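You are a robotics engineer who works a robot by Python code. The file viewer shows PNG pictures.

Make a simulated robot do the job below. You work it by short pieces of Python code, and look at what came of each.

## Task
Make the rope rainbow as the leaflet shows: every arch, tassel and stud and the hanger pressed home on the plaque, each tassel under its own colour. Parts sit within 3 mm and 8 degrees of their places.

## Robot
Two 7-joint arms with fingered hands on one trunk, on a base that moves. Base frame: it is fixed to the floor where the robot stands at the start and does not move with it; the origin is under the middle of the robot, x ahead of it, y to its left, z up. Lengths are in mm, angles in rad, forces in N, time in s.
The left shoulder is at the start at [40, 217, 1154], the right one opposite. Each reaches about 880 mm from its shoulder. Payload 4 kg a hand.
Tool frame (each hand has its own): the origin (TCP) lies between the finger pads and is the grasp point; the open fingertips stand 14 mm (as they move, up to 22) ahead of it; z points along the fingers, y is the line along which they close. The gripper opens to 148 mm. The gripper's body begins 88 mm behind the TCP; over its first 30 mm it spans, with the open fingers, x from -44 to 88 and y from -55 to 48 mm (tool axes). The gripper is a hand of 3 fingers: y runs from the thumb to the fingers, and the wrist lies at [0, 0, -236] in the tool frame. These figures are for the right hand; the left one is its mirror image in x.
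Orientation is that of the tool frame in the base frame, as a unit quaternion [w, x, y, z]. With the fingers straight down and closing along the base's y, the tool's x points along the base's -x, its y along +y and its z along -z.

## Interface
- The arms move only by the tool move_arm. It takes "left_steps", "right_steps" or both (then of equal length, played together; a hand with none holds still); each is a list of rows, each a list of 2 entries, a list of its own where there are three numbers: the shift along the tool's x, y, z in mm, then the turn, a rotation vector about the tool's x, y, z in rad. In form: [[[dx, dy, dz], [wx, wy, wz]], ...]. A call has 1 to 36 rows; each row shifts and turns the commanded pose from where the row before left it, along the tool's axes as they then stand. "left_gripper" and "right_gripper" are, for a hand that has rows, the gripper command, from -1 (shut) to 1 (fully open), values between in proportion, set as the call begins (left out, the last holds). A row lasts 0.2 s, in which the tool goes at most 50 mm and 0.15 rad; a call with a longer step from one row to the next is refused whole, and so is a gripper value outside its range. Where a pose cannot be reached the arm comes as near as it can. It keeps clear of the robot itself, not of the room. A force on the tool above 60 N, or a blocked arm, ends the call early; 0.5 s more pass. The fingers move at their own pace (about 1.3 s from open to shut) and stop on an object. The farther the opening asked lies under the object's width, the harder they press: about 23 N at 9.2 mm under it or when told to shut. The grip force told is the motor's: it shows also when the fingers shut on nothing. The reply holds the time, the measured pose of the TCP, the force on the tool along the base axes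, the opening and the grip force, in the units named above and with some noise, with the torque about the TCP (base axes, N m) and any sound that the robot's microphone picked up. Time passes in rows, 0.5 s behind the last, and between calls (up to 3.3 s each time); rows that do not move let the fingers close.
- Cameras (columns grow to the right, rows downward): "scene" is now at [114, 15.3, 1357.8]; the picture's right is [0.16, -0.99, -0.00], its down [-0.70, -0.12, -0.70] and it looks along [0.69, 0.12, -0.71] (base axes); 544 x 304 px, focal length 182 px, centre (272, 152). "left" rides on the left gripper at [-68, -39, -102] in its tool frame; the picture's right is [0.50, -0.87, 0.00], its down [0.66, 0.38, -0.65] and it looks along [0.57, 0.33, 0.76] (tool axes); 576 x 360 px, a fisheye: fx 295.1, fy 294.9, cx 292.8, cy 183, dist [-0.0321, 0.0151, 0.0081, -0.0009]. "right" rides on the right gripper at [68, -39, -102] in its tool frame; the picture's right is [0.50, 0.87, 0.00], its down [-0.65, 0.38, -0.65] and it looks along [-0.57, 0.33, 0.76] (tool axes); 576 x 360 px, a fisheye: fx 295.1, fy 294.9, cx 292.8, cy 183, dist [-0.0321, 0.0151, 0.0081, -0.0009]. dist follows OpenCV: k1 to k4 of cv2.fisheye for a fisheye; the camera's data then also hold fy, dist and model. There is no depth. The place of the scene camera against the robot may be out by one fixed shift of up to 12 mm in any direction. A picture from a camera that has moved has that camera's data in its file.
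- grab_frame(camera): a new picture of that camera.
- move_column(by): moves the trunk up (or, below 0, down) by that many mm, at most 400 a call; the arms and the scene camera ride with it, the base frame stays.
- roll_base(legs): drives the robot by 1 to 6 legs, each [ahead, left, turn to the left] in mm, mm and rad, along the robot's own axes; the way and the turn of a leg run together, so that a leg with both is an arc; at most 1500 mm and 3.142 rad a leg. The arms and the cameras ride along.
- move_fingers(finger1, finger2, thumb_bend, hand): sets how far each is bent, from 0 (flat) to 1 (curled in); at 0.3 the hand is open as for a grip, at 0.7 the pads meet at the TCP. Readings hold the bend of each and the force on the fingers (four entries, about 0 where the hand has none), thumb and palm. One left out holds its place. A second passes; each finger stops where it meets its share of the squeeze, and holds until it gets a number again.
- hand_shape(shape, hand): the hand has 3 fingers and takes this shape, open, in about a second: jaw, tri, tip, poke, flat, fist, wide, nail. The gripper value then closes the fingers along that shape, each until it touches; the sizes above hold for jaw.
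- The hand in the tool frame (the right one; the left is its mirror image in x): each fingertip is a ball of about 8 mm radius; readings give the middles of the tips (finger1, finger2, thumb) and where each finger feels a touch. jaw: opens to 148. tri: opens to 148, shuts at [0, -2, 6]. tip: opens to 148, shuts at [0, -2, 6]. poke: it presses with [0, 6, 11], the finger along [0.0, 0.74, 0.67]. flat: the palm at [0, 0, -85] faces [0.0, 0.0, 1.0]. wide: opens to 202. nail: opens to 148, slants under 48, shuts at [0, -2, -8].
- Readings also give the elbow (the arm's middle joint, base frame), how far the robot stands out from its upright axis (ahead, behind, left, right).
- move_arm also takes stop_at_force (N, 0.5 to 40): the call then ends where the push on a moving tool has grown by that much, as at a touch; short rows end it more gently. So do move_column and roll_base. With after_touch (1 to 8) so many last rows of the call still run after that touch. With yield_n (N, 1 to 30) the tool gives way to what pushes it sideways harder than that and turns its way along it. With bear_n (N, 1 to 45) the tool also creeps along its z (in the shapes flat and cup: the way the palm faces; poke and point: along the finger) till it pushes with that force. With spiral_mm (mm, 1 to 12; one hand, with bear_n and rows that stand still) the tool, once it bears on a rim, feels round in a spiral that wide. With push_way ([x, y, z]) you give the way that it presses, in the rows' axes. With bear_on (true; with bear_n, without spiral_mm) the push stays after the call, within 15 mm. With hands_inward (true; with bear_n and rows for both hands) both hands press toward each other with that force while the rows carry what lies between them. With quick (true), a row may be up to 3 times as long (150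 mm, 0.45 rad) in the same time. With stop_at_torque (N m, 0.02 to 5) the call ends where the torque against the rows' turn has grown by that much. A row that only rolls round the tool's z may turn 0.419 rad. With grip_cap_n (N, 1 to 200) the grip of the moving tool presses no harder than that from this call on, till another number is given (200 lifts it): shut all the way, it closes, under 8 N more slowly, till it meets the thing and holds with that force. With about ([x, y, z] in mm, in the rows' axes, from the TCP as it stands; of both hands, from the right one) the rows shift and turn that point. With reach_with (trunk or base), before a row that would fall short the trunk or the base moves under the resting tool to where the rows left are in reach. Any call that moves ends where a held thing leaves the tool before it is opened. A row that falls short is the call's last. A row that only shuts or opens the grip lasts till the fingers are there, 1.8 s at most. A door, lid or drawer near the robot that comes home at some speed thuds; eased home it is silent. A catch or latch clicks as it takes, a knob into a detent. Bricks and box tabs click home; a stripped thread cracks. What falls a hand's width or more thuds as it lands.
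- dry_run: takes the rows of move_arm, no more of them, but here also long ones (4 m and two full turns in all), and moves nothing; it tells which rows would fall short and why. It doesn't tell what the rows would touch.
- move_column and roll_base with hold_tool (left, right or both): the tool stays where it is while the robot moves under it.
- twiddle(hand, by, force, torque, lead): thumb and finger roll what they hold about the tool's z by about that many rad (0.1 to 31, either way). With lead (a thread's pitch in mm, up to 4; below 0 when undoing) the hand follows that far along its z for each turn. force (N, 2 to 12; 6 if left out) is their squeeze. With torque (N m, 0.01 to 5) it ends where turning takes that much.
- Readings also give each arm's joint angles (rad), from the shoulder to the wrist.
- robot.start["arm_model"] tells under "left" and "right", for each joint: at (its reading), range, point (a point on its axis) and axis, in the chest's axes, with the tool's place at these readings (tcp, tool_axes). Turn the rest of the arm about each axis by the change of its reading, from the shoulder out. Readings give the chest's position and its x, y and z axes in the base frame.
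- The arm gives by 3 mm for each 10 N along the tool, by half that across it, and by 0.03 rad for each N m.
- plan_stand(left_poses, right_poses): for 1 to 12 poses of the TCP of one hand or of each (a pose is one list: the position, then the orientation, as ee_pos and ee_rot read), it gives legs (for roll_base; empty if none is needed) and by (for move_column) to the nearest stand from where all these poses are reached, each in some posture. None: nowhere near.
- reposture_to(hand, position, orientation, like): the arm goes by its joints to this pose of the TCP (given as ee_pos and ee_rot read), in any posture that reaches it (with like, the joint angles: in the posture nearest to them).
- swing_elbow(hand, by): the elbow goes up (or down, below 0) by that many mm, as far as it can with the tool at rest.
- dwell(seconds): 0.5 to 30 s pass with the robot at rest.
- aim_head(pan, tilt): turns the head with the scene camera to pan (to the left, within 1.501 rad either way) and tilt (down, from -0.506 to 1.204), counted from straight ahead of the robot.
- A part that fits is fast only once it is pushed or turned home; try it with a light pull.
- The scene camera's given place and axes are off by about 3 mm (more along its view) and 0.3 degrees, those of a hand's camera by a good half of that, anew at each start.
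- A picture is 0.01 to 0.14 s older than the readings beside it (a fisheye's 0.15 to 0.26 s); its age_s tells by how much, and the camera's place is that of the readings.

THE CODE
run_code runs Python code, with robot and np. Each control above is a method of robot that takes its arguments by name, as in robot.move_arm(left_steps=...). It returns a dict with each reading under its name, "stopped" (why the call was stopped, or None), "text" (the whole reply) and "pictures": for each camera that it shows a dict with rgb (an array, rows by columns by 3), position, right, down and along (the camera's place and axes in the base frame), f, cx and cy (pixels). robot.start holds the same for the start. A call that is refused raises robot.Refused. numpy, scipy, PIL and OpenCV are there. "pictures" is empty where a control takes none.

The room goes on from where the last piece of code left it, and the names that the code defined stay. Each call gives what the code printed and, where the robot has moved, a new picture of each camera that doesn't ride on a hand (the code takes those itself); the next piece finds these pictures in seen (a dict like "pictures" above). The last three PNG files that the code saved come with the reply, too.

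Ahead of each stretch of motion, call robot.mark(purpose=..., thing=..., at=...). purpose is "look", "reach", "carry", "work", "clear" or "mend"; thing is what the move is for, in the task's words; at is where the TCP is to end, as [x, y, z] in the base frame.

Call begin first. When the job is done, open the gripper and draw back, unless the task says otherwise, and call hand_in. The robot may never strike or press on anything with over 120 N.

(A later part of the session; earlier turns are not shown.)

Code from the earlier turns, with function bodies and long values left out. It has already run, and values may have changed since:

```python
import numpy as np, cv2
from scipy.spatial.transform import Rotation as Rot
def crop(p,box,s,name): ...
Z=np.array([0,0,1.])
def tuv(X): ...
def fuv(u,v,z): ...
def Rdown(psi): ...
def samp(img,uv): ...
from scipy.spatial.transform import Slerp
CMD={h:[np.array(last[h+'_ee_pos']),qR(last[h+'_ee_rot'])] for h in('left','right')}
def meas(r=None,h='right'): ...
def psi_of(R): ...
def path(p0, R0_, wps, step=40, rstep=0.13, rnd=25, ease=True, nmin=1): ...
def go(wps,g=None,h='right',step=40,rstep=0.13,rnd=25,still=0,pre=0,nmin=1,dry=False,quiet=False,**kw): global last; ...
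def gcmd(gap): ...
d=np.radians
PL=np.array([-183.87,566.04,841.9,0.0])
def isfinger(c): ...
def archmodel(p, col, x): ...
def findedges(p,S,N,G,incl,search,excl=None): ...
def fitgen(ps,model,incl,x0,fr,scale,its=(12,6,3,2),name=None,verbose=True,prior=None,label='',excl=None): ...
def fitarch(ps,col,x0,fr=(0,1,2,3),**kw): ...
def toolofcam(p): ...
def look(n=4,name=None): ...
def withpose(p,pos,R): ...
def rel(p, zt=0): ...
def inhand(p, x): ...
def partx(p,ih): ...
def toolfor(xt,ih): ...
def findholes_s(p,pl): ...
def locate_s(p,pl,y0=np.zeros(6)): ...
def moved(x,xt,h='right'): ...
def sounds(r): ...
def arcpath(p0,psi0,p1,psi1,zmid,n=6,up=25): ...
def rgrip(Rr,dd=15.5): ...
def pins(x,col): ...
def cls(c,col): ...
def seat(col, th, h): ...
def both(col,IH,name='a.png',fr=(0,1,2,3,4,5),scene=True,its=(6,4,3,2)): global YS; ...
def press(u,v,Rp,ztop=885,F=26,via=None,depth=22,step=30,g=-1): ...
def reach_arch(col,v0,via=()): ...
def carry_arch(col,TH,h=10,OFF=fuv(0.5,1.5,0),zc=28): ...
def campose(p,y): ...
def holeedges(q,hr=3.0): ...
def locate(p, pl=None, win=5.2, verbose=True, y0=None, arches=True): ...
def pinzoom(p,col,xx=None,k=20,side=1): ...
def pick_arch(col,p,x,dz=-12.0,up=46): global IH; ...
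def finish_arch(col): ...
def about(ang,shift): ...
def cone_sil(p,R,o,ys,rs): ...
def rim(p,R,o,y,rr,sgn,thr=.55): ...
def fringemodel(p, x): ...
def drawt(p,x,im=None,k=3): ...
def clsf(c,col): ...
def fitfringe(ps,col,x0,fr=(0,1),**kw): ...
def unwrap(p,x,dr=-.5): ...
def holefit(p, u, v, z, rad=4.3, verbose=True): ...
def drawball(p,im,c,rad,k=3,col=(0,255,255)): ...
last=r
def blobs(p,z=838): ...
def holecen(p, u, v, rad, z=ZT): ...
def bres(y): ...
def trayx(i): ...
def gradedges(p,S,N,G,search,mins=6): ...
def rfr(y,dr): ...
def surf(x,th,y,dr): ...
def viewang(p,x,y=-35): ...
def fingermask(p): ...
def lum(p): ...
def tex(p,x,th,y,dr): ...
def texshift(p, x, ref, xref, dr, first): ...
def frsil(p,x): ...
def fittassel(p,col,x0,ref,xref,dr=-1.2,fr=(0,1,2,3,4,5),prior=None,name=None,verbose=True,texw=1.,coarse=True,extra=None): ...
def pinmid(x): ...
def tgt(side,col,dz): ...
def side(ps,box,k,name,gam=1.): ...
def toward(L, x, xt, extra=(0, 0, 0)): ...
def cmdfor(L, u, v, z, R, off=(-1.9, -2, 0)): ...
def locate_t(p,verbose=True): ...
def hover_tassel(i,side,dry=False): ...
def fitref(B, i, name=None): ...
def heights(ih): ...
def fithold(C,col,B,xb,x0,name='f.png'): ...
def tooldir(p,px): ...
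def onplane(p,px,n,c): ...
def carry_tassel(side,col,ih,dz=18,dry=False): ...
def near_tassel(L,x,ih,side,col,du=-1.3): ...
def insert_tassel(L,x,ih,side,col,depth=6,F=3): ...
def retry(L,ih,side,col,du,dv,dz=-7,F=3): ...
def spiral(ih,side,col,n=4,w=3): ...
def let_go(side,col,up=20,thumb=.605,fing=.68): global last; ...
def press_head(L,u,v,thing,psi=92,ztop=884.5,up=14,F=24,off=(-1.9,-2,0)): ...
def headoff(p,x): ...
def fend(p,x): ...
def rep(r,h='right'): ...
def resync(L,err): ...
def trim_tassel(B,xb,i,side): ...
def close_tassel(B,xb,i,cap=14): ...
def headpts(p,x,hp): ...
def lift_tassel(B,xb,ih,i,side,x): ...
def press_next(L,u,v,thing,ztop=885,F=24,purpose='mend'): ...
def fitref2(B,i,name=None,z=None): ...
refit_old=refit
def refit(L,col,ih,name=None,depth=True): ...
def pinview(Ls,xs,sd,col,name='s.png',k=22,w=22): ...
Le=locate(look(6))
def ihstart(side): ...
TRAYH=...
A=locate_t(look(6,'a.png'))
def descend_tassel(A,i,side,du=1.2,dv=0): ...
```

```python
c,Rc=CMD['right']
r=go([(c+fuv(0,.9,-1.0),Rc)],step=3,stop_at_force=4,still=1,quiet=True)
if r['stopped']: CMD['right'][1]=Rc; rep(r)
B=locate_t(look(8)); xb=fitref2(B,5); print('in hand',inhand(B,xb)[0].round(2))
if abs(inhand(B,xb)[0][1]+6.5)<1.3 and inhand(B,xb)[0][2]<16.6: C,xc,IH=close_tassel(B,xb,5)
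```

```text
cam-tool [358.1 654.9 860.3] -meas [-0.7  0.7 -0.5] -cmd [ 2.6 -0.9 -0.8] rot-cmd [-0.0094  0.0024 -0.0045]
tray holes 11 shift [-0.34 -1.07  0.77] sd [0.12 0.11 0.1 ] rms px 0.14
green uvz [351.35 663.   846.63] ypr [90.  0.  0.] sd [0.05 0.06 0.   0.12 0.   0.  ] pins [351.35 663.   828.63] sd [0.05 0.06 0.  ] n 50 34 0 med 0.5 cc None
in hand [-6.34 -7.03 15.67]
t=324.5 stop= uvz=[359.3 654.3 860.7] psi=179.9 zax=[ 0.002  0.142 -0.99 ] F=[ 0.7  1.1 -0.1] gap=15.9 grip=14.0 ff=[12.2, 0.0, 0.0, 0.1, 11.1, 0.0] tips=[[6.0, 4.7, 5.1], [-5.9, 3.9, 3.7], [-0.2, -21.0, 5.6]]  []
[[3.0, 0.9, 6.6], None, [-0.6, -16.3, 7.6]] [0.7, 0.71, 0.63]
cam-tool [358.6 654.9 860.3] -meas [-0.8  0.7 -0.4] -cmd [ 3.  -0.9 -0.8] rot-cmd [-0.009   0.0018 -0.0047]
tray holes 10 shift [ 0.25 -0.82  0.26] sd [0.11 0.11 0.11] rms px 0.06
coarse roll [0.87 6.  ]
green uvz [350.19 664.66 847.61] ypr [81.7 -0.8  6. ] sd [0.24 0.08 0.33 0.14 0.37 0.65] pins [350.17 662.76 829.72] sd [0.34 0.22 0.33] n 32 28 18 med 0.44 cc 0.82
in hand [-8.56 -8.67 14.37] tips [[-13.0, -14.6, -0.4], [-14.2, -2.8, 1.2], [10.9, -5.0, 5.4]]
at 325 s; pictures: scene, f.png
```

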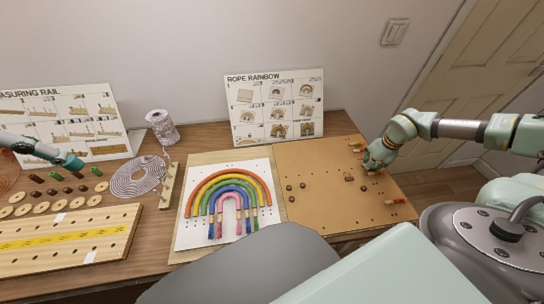

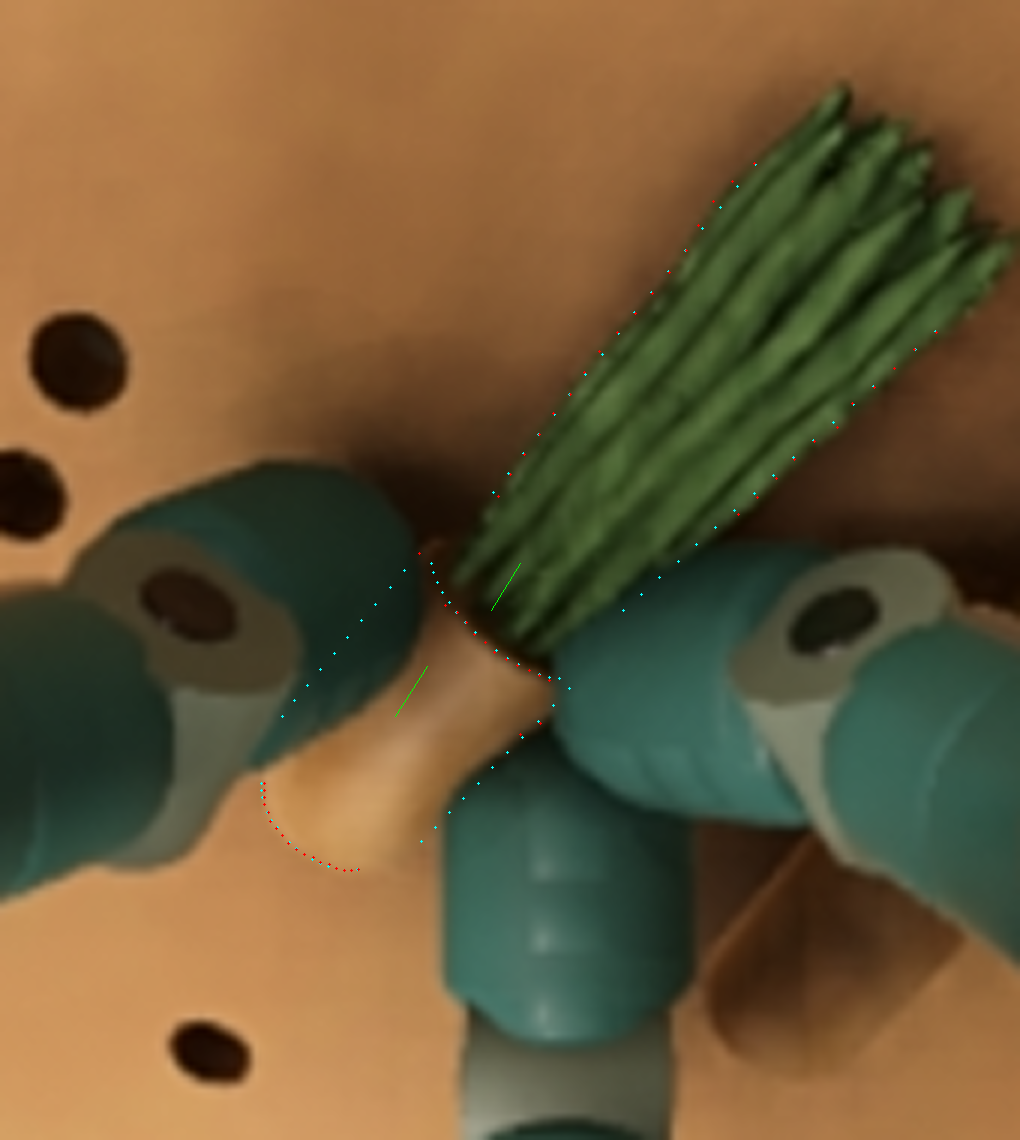

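```python
D,xd,IH=lift_tassel(B,xb,IH,5,-1,xc)
P,R=toolfor(tgt(-1,'green',4),IH); print(tuv(P),tuv(R[:,2]).round(3),np.degrees(psi_of(R)))
carry_tassel(-1,'green',IH,dry=True)
```

```text
t=326.1 stop= uvz=[357.8 655.6 877.2] psi=179.9 zax=[ 0.001  0.141 -0.99 ] F=[-0.2 -0.4  0.2] gap=15.5 grip=14.0 ff=[13.4, 0.1, 0.1, 0.0, 11.4, 0.1] tips=[[6.0, 4.7, 5.1], [-5.9, 3.9, 3.7], [-0.2, -21.0, 5.6]]  []
[[2.4, 0.8, 5.7], None, [-0.5, -15.6, 7.9]]
cam-tool [357.7 656.  877.1] -meas [-0.1  0.4 -0.1] -cmd [1.5 0.  1. ] rot-cmd [-0.008   0.0039 -0.0053]
tray holes 9 shift [ 0.08 -0.95 -1.07] sd [0.17 0.14 0.18] rms px 0.08
coarse roll [0.88 1.5 ]
green uvz [349.26 665.68 863.25] ypr [82.   0.2  7.7] sd [0.25 0.08 0.34 0.13 0.47 0.71] pins [348.84 663.31 845.41] sd [0.37 0.25 0.35] n 21 28 18 med 0.54 cc 0.85
in hand [-8.61 -8.91 14.18] tips [[-13.2, -14.6, -0.8], [-14.5, -2.8, 0.5], [10.6, -5.0, 5.6]]
[-277.04348194  527.08213607  865.32918164] [ 0.27   0.016 -0.963] 98.05205067509291
19 every row is in reach
right fingertips at the last pose, as now bent (base frame): [[410.0, 422.0, 876.0], [421.0, 426.0, 876.0], [426.0, 401.0, 881.0]]
at 326 s; pictures: scene, f.png
```

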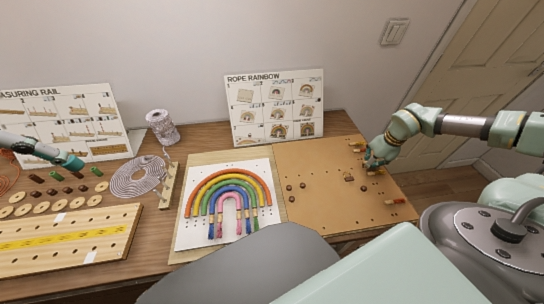

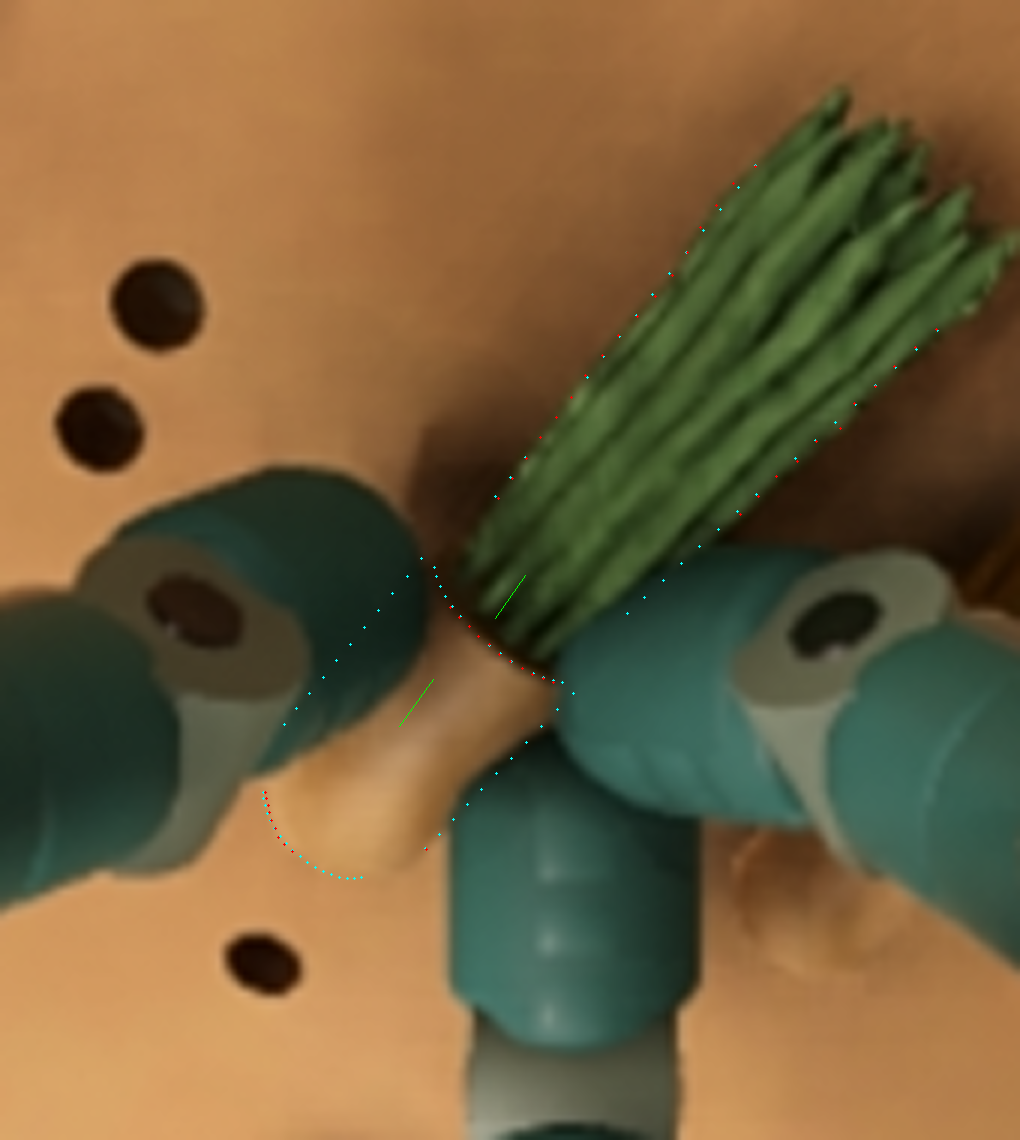

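```python
HREF=(B,xb.copy())
La,xA,IH2=carry_tassel(-1,'green',IH)
print(IH2[0].round(2),IH[0].round(2),heights(IH2)); x1=fittassel(La,'green',xA,D,xd,coarse=True,refcol='green'); print('fend',fend(B,xb)[0],fend(D,xd)[0],fend(La,xA)[0]); print(tgt(-1,'green',10))
crop(La,(0,0,576,360),3,'a.png')
```

```text
t=331.6 stop= uvz=[-272.5  526.7  880.3] psi=98.1 zax=[ 0.266  0.011 -0.964] F=[ 0.4 -0.  -0.1] gap=14.6 grip=14.0 ff=[12.3, 12.8, 0.0, 0.0, 13.9, 0.0] tips=[[7.0, 4.1, 6.1], [-4.8, 4.0, 3.6], [-0.2, -21.0, 5.6]]  []
cam-tool [-273.4  528.   879.4] -meas [-0.9  1.3 -0.9] -cmd [ 3.1  2.4 -0.9] rot-cmd [-0.0057  0.0059  0.0014]
locate holes 5 arch pts [105, 104, 189, 211, 221] shift [-1.35  0.26  1.29] rot [ 0.0001 -0.0002  0.0007] sd [0.17 0.24 0.21] med px 0.14
green uvz [-263.48  537.77  869.96] ypr [3.6 1.7 5.6] sd [0.09 0.34 0.49 0.13 0.51 0.83] pins [-265.27  538.19  852.05] sd [0.28 0.47 0.49] n 29 27 16 med 0.62 cc 0.78
   change [ 0.23 -0.42  0.83] [3.5 2.  5.3] edges [(0, None), (11, np.float64(0.3)), (19, np.float64(0.1))]
[-8.15 -9.29 13.44] [-8.61 -8.91 14.18] [[-13.2, -14.4, -3.1], [-14.8, -2.6, -1.5], [9.5, -5.1, 5.8]]
green uvz [-263.51  537.15  870.87] ypr [3.8 0.8 5.4] sd [0.08 0.35 0.51 0.12 0.5  0.78] pins [-265.23  537.29  852.95] sd [0.26 0.48 0.51] n 28 28 17 med 0.44 cc 0.79
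fend -59.47992153604972 -59.04352561367987 -58.87852348974418
[-265.87  537.04  859.9     0.      0.      0.  ]
at 332 s; pictures: scene, f.png, a.png
```

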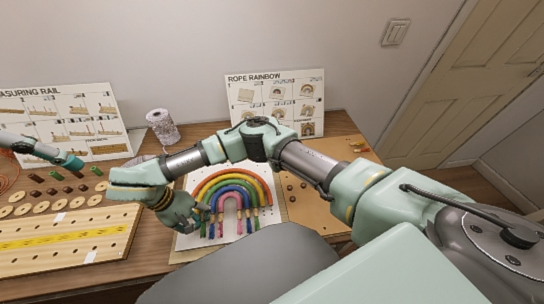

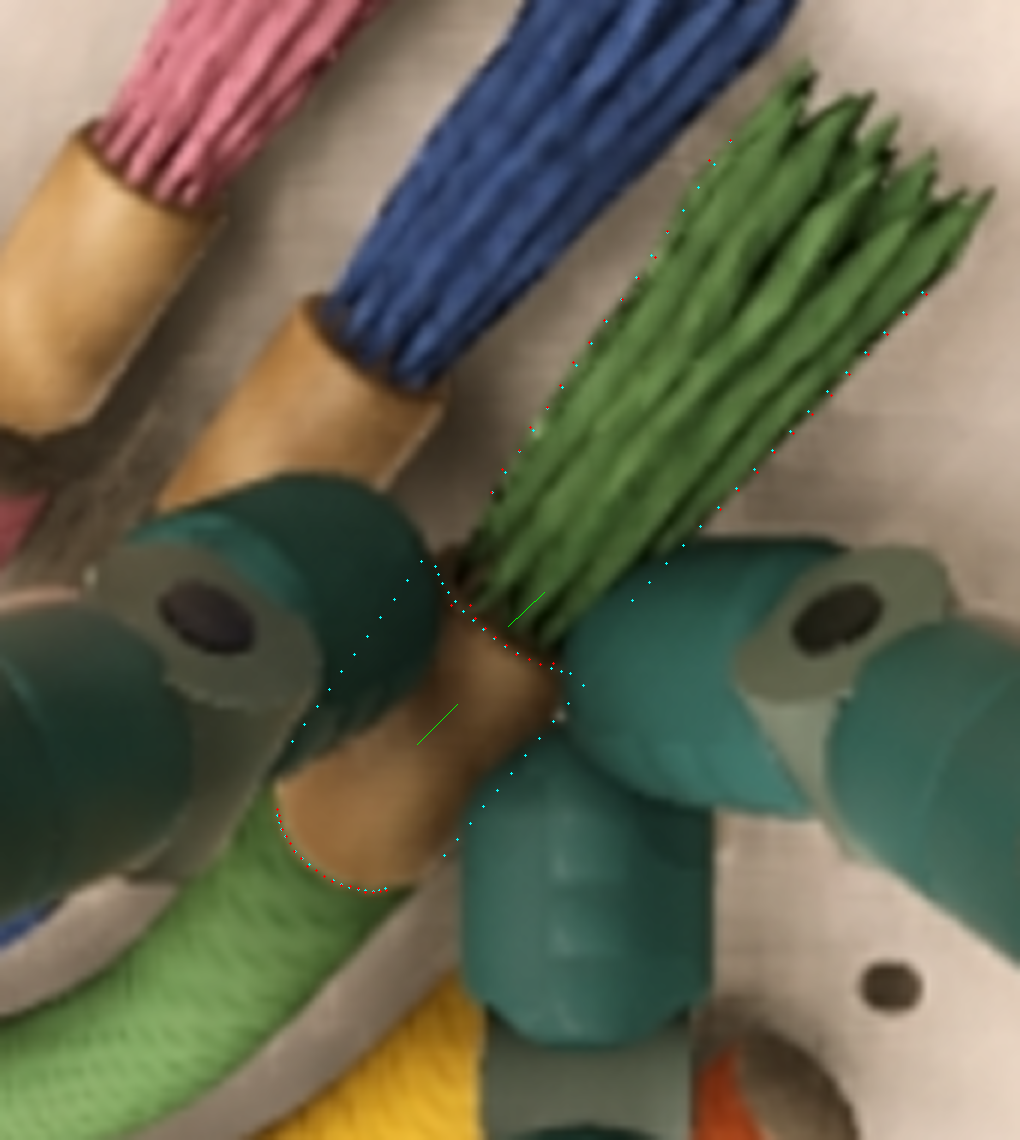

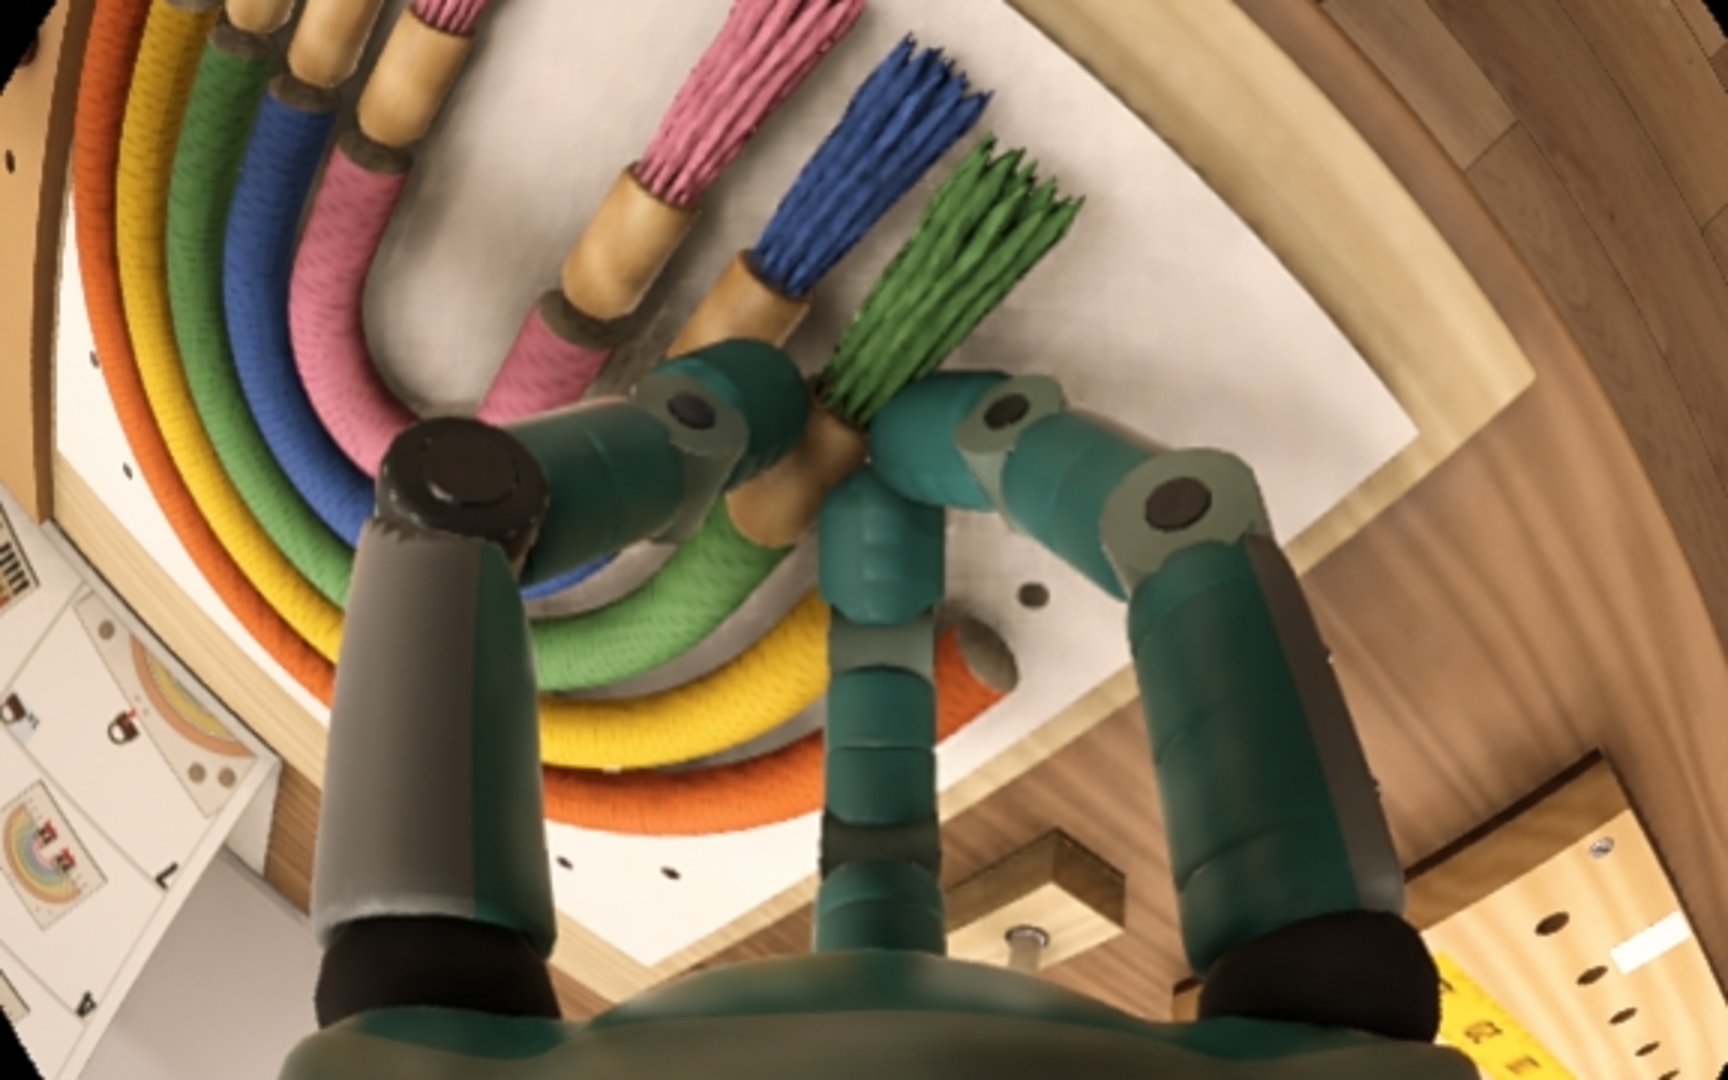

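```python
xA[5]=d(5.5); xA[4]=d(1.3); xA=fittassel(La,'green',xA,B,xb,coarse=False,texw=0,fr=(0,1,3),refcol='green')
HREF=(La,xA.copy()); IH2=inhand(La,xA)
Lb,xB,IH2=near_tassel(La,xA,IH2,-1,'green',du=-.5)
```

```text
green uvz [-263.48  537.73  869.96] ypr [3.6 1.3 5.5] sd [0.1  0.07 0.   0.16 0.   0.  ] pins [-265.23  538.03  852.04] sd [0.1  0.07 0.  ] n 28 27 0 med 0.57 cc None
t=333.2 stop= uvz=[-277.9  525.4  872.9] psi=95.0 zax=[ 0.361 -0.028 -0.932] F=[ 0.4  0.1 -0.5] gap=14.6 grip=14.2 ff=[12.3, 13.3, 0.0, 0.0, 14.5, 0.1] tips=[[7.0, 4.1, 6.1], [-4.9, 3.3, 2.8], [-0.2, -21.0, 5.6]]  []
cam-tool [-277.4  528.7  872.6] -meas [ 0.4  3.3 -0.3] -cmd [3.6 2.8 0.7] rot-cmd [-0.0016  0.0033 -0.0006]
locate holes 3 arch pts [96, 101, 185, 201, 223] shift [-1.07 -0.49  0.68] rot [-0.0016 -0.0006  0.0007] sd [0.18 0.26 0.28] med px 0.17
green uvz [-265.45  536.56  863.61] ypr [-0.2  0.7  1. ] sd [0.07 0.16 0.25 0.1  0.38 0.61] pins [-265.76  536.79  845.61] sd [0.22 0.27 0.25] n 28 28 18 med 0.3 cc 0.91
   change [0.09 0.08 0.07] [-0.1  0.6  1.2] edges [(0, None), (10, np.float64(0.27)), (18, np.float64(0.02))]
  off [ 0.11 -0.25  3.71]
at 333 s; pictures: scene
```

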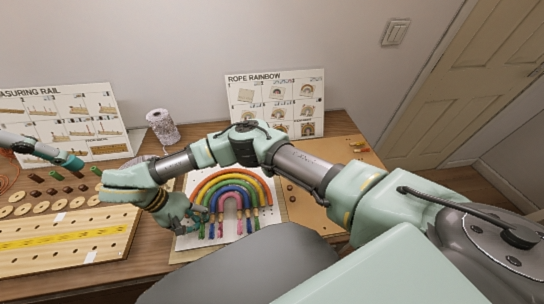

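```python
def insert_tassel(L,x,ih,side,col,depth=4,F=3,du=.5,dv=0):
    P,R=toward(L,x,tgt(side,col,min(max(x[2]-PL[2]-8-.2,11.2),12.2)),(du,dv,0)); P2,_=toward(L,x,tgt(side,col,10-depth),(du,dv,0))
    r=go([(P,R),(P-Z*1.2,R),(P2,R)],step=1.6,rnd=0.5,stop_at_force=F,still=2)
    if r['stopped']: CMD['right'][1]=R
    L=locate(look(8)); x=refit(L,col,ih,'f.png'); print('  off',(tuv(pinmid(x)-pinmid(tgt(side,col,10)))).round(2)); return L,x,inhand(L,x)
Lc,xC,IH2=insert_tassel(Lb,xB,IH2,-1,'green',depth=4.2)
```

```text
t=334.9 stop=stopped in row 6 (right hand): the force on the tool changed by as muc uvz=[-276.2  526.6  869.8] psi=95.3 zax=[ 0.379 -0.038 -0.925] F=[0.4 0.1 0.2] gap=14.7 grip=14.1 ff=[11.0, 14.4, 0.1, 0.0, 16.1, 0.0] tips=[[7.0, 4.1, 6.1], [-4.9, 3.3, 2.8], [-0.2, -21.0, 5.6]]  []
cam-tool [-276.9  526.1  868.8] -meas [-0.7 -0.5 -1. ] -cmd [-0.7 -0.5 -1. ] rot-cmd [-0.0027  0.001  -0.0027]
locate holes 3 arch pts [96, 101, 181, 198, 217] shift [-2.01  2.59  0.62] rot [0.0002 0.0007 0.0007] sd [0.16 0.24 0.26] med px 0.16
green uvz [-265.81  537.17  860.25] ypr [ 0.1  0.5 -0.2] sd [0.07 0.18 0.29 0.1  0.44 0.63] pins [-265.75  537.33  842.25] sd [0.24 0.3  0.29] n 29 29 17 med 0.44 cc 0.89
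   change [0.08 0.   0.25] [ 0.2  0.5 -0.1] edges [(0, None), (10, np.float64(0.21)), (19, np.float64(0.08))]
  off [0.12 0.29 0.35]
at 335 s; pictures: scene, f.png
```

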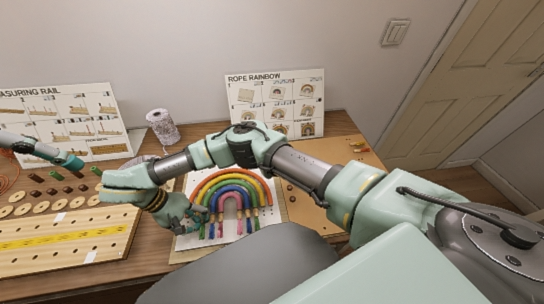

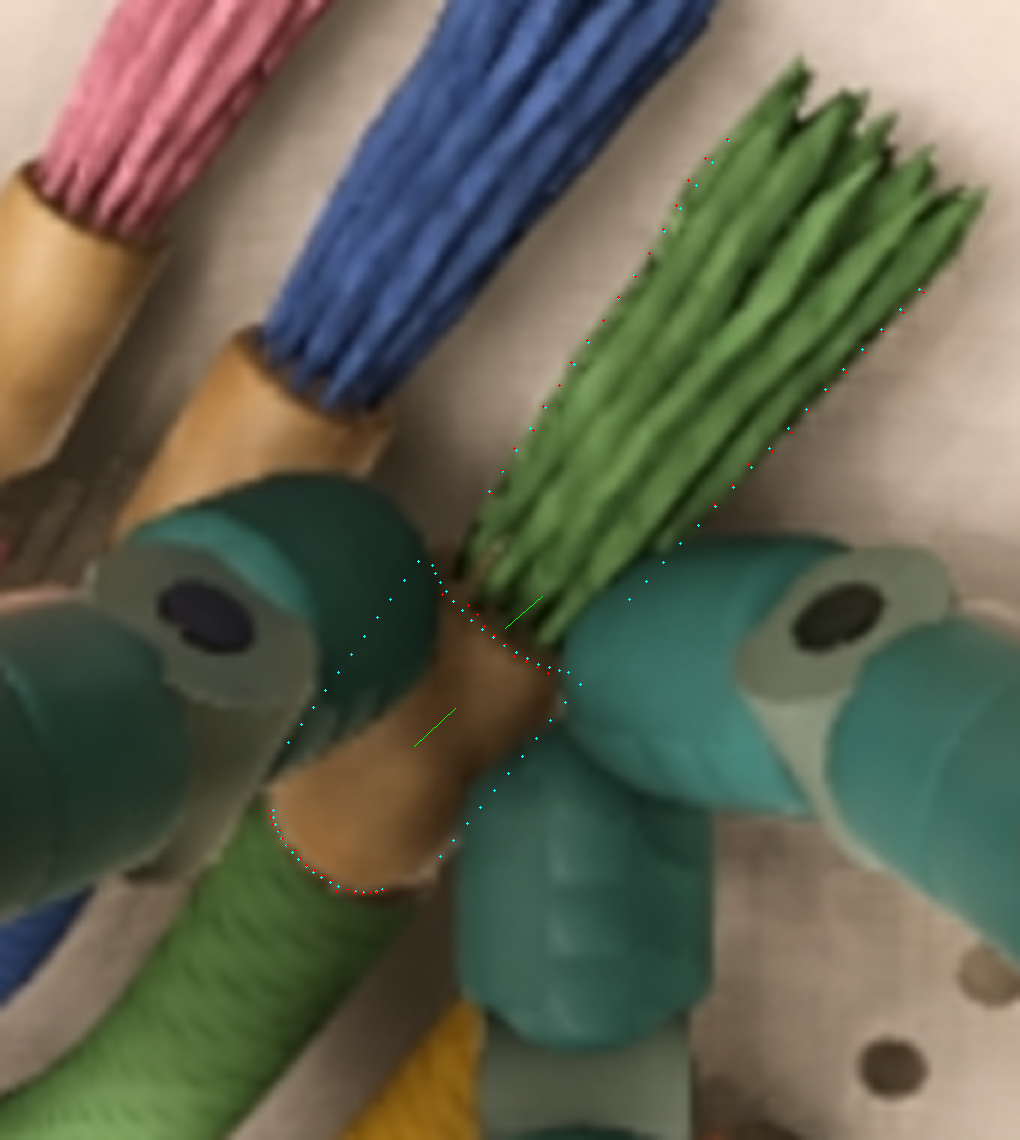

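```python
Lc,xC,IH2=retry(Lc,IH2,-1,'green',-.9,-.8,dz=-4.8)
```

```text
t=336.7 stop= uvz=[-278.6  525.5  866.5] psi=95.4 zax=[ 0.377 -0.038 -0.926] F=[ 0.1 -0.1  0. ] gap=14.7 grip=14.1 ff=[11.1, 15.3, 0.1, 0.1, 15.4, 0.1] tips=[[7.0, 4.1, 6.1], [-4.9, 3.3, 2.8], [-0.2, -21.0, 5.6]]  []
cam-tool [-278.7  527.6  864.8] -meas [-0.2  2.1 -1.7] -cmd [-1.6  1.8 -0.5] rot-cmd [-0.0019  0.0042 -0.0028]
locate holes 4 arch pts [92, 99, 174, 197, 214] shift [-1.07 -0.19  1.49] rot [-0.0003 -0.      0.0013] sd [0.15 0.23 0.26] med px 0.21
green uvz [-266.76  535.81  856.76] ypr [0.3 1.1 0.7] sd [0.08 0.2  0.32 0.11 0.44 0.67] pins [-266.98  536.16  838.76] sd [0.25 0.32 0.31] n 28 27 17 med 0.46 cc 0.87
   change [-0.11 -0.02 -0.25] [0.2 0.6 0.8] edges [(0, None), (11, np.float64(0.27)), (18, np.float64(0.1))]
  off [-1.11 -0.88 -3.14]
at 337 s; pictures: scene, f.png
```

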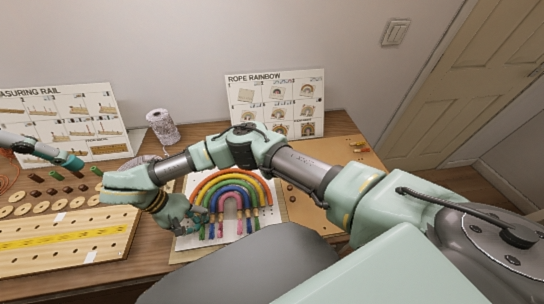

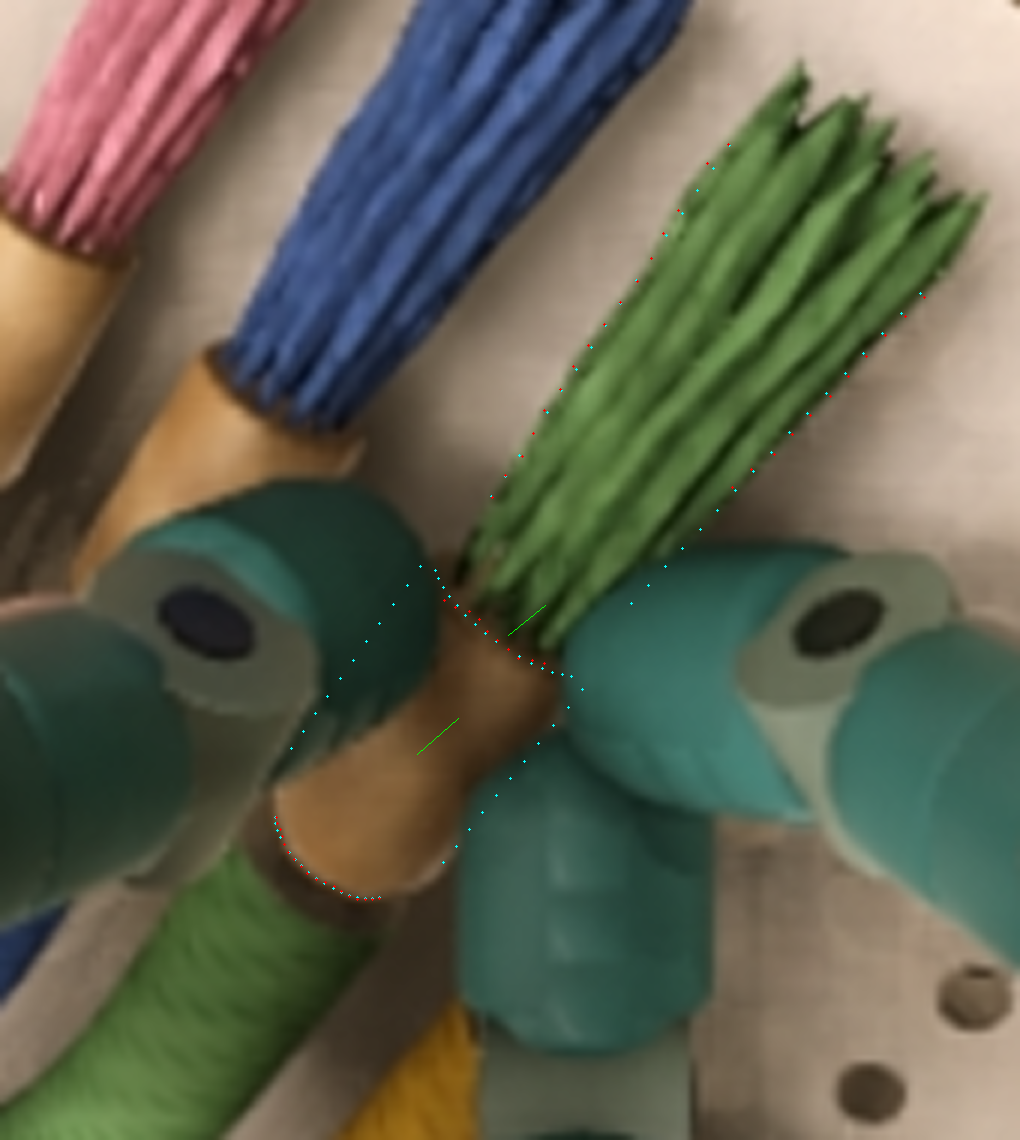

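```python
def let_go(side,col,up=20,thumb=.605,f1=.69,f2=.69):
    global last
    c,Rc=CMD['right']; robot.mark(purpose='clear',thing=col+' tassel',at=(c+Z*up).tolist())
    r=robot.move_fingers(finger1=f1,finger2=f2,thumb_bend=thumb,hand='right'); last=r; rep(r)
let_go(-1,'green',f1=.685,f2=.695)
Le=locate(look(6)); x=refit_old(Le,'green',inhand(Le,tgt(-1,'green',1.0)),'f.png',depth=False)
```

```text
t=338.1 stop= uvz=[-280.1  525.   867.3] psi=95.6 zax=[ 0.375 -0.037 -0.926] F=[-2.6 -3.4  2. ] gap=18.3 grip=2.5 ff=[0.0, 4.3, 0.0, 0.0, 0.0, 0.0] tips=[[10.8, 5.8, 6.3], [-8.2, 6.7, 5.4], [-0.1, -26.6, 4.9]]  []
cam-tool [-280.1  525.6  866.1] -meas [-0.   0.6 -1.2] -cmd [-3.  -0.2  0.8] rot-cmd [-0.0029  0.0056  0.002 ]
locate holes 4 arch pts [85, 101, 180, 198, 213] shift [-0.95  0.57  0.75] rot [-0.0002 -0.0004  0.    ] sd [0.14 0.22 0.26] med px 0.2
green uvz [-266.15  536.16  850.9 ] ypr [2.4 0.  0. ] change [-0.28 -0.88  0.  ] 2.42 edges [(8, np.float64(0.7)), (12, np.float64(0.01)), (19, np.float64(0.08))]
at 338 s; pictures: scene, f.png
```

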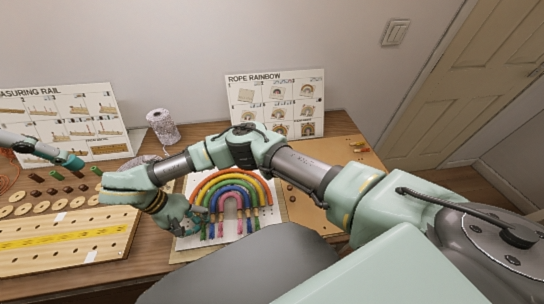

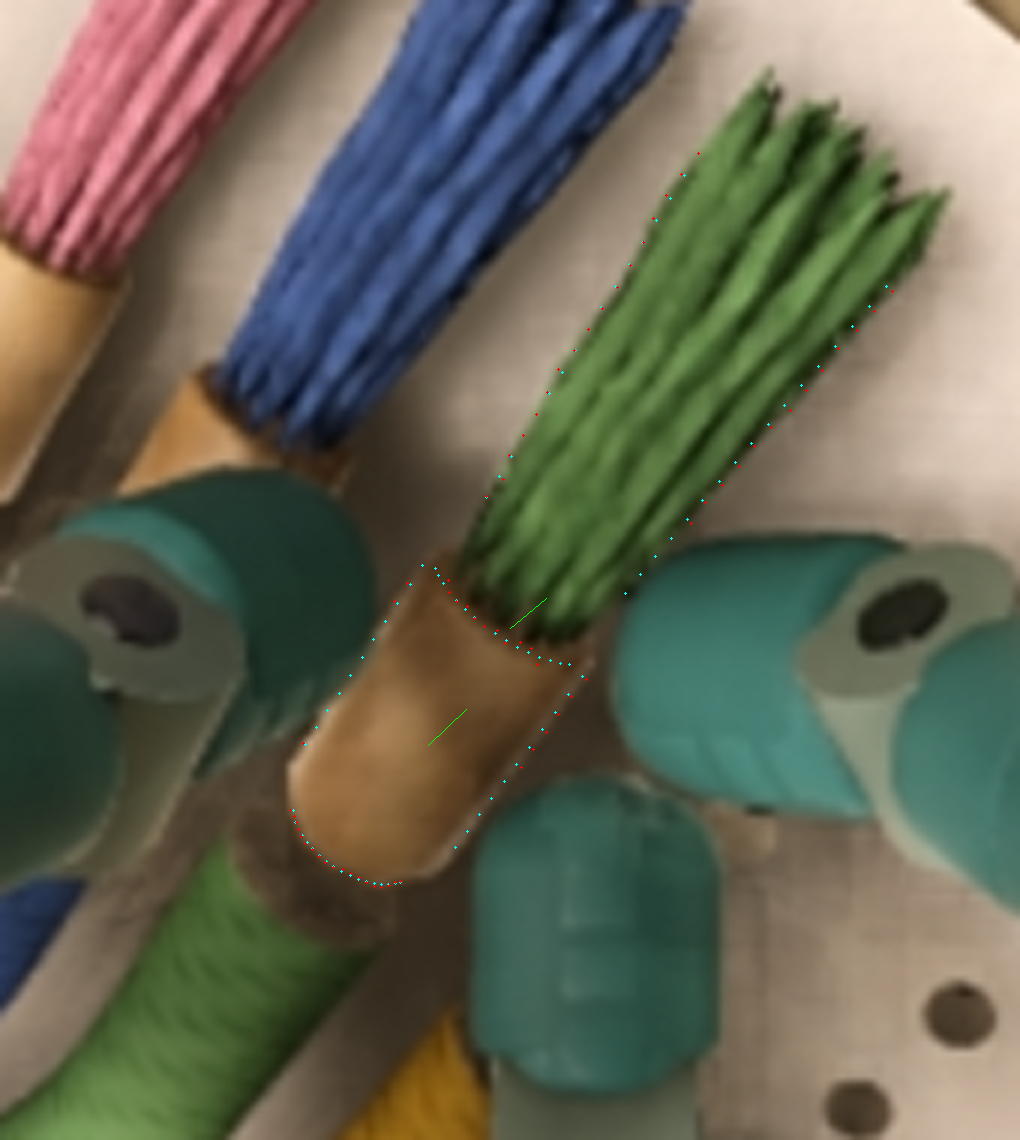

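```python
print(last['right_touch'])
def press_head(L,u,v,thing,psi=92,ztop=884.5,up=14,F=24,off=(-1.9,-2,0),away=(0,-1.5)):
    Rp=Rdown(d(psi)); c,Rc=CMD['right']; P=cmdfor(L,u,v,ztop,Rp,off)
    robot.mark(purpose='work',thing=thing,at=(P-Z*7).tolist())
    sl=Slerp([0,1],Rot.from_matrix([Rc,Rp]))
    r=go([(c+Z*up+fuv(*away,0),Rc),((c+P)/2*[1,1,0]+Z*(P[2]+1),sl(.5).as_matrix()),(P,Rp)],step=9,rstep=.1,rnd=4,quiet=True); s=sounds(r)
    r=go([(P-Z*20,Rp)],g=-1,grip_cap_n=23,pre=1,step=4.5,rnd=0,stop_at_force=F,quiet=True); CMD['right'][1]=Rp
    print('pressed at',tuv(meas()[0]).round(1),'F',tuv(r['right_contact_force']).round(1),bool(r['stopped']),s,sounds(r),'t',r['clock'])
    return r
Le['cmd'][0]=Le['cmd'][0]+fuv(-1.5,-1.5,1)
r=press_head(Le,PL[0]-82,PL[1]-29,'green tassel',psi=94,up=16)
hover_tassel(4,1,dry=True)
```

```text
[None, [-29.8, 13.5, -3.8], None]
pressed at [-268.8  533.6  876.5] F [-0.3 -1.3 -0.3] True [] ['heard: snap'] t 342.2
18 every row is in reach
right fingertips at the last pose, as now bent (base frame): [[697.0, -161.0, 880.0], [695.0, -151.0, 879.0], [704.0, -153.0, 878.0]]
at 342 s; pictures: scene
```

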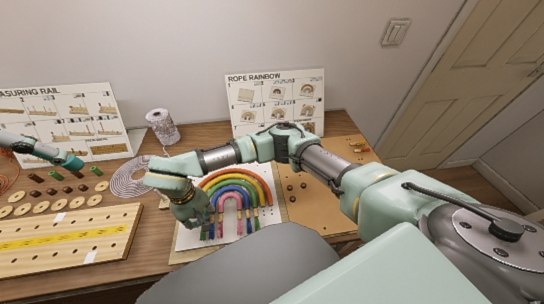

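```python
r=hover_tassel(4,1)
A=locate_t(look(6,'a.png'))
x=fitref(A,4,'f.png'); print((x-trayx(4))[:3].round(2))
S,N=frsil(A,trayx(4))[:2]
for k in (2,8,14,20,26,32):
    print(k,samp(A['rgb'].astype(float),np.array([S[k]+N[k]*t for t in (-5,-3,-1.5,0,1.5,3,5)])).round().astype(int).tolist())
```

```text
t=347.3 stop= uvz=[361.1 619.7 883.7] psi=179.6 zax=[-0.006 -0.162 -0.987] F=[-0.1  0.1 -0.2] gap=35.0 grip=0.1 ff=[0.1, 0.0, 0.0, 0.1, 0.0, 0.1] tips=[[21.7, 13.3, 6.2], [-22.0, 12.0, 5.7], [-0.8, -26.6, 6.1]]  []
cam-tool [359.6 620.3 885. ] -meas [-1.4  0.6  1.3] -cmd [ 0.4  0.9 -1.3] rot-cmd [-0.0035  0.006  -0.0035]
tray holes 6 shift [ 2.53  0.9  -0.12] sd [0.22 0.35 0.22] rms px 0.06
yellow uvz [351.24 622.82 846.49] ypr [89.4  0.   0. ] sd [0.22 0.18 0.35 0.18 0.   0.  ] pins [351.24 622.82 828.49] sd [0.22 0.18 0.35] n 43 24 0 med 0.33 cc None
[-0.01 -0.02 -0.14]
2 [[125, 77, 3], [152, 101, 23], [140, 92, 21], [96, 59, 13], [68, 40, 15], [65, 40, 21], [62, 38, 19]]
8 [[147, 97, 18], [158, 106, 22], [159, 109, 28], [139, 97, 30], [87, 54, 15], [66, 39, 16], [73, 45, 24]]
14 [[154, 102, 20], [168, 115, 31], [143, 95, 24], [100, 61, 12], [86, 53, 21], [89, 57, 31], [93, 60, 33]]
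20 [[120, 73, 4], [154, 107, 34], [126, 83, 19], [87, 51, 5], [92, 58, 24], [100, 66, 37], [106, 70, 41]]
26 [[139, 87, 11], [157, 109, 36], [105, 62, 8], [90, 53, 15], [100, 66, 36], [103, 69, 39], [113, 79, 44]]
32 [[134, 84, 10], [166, 117, 35], [137, 90, 23], [98, 60, 16], [99, 65, 34], [103, 69, 39], [116, 79, 45]]
at 347 s; pictures: scene, a.png, f.png
```

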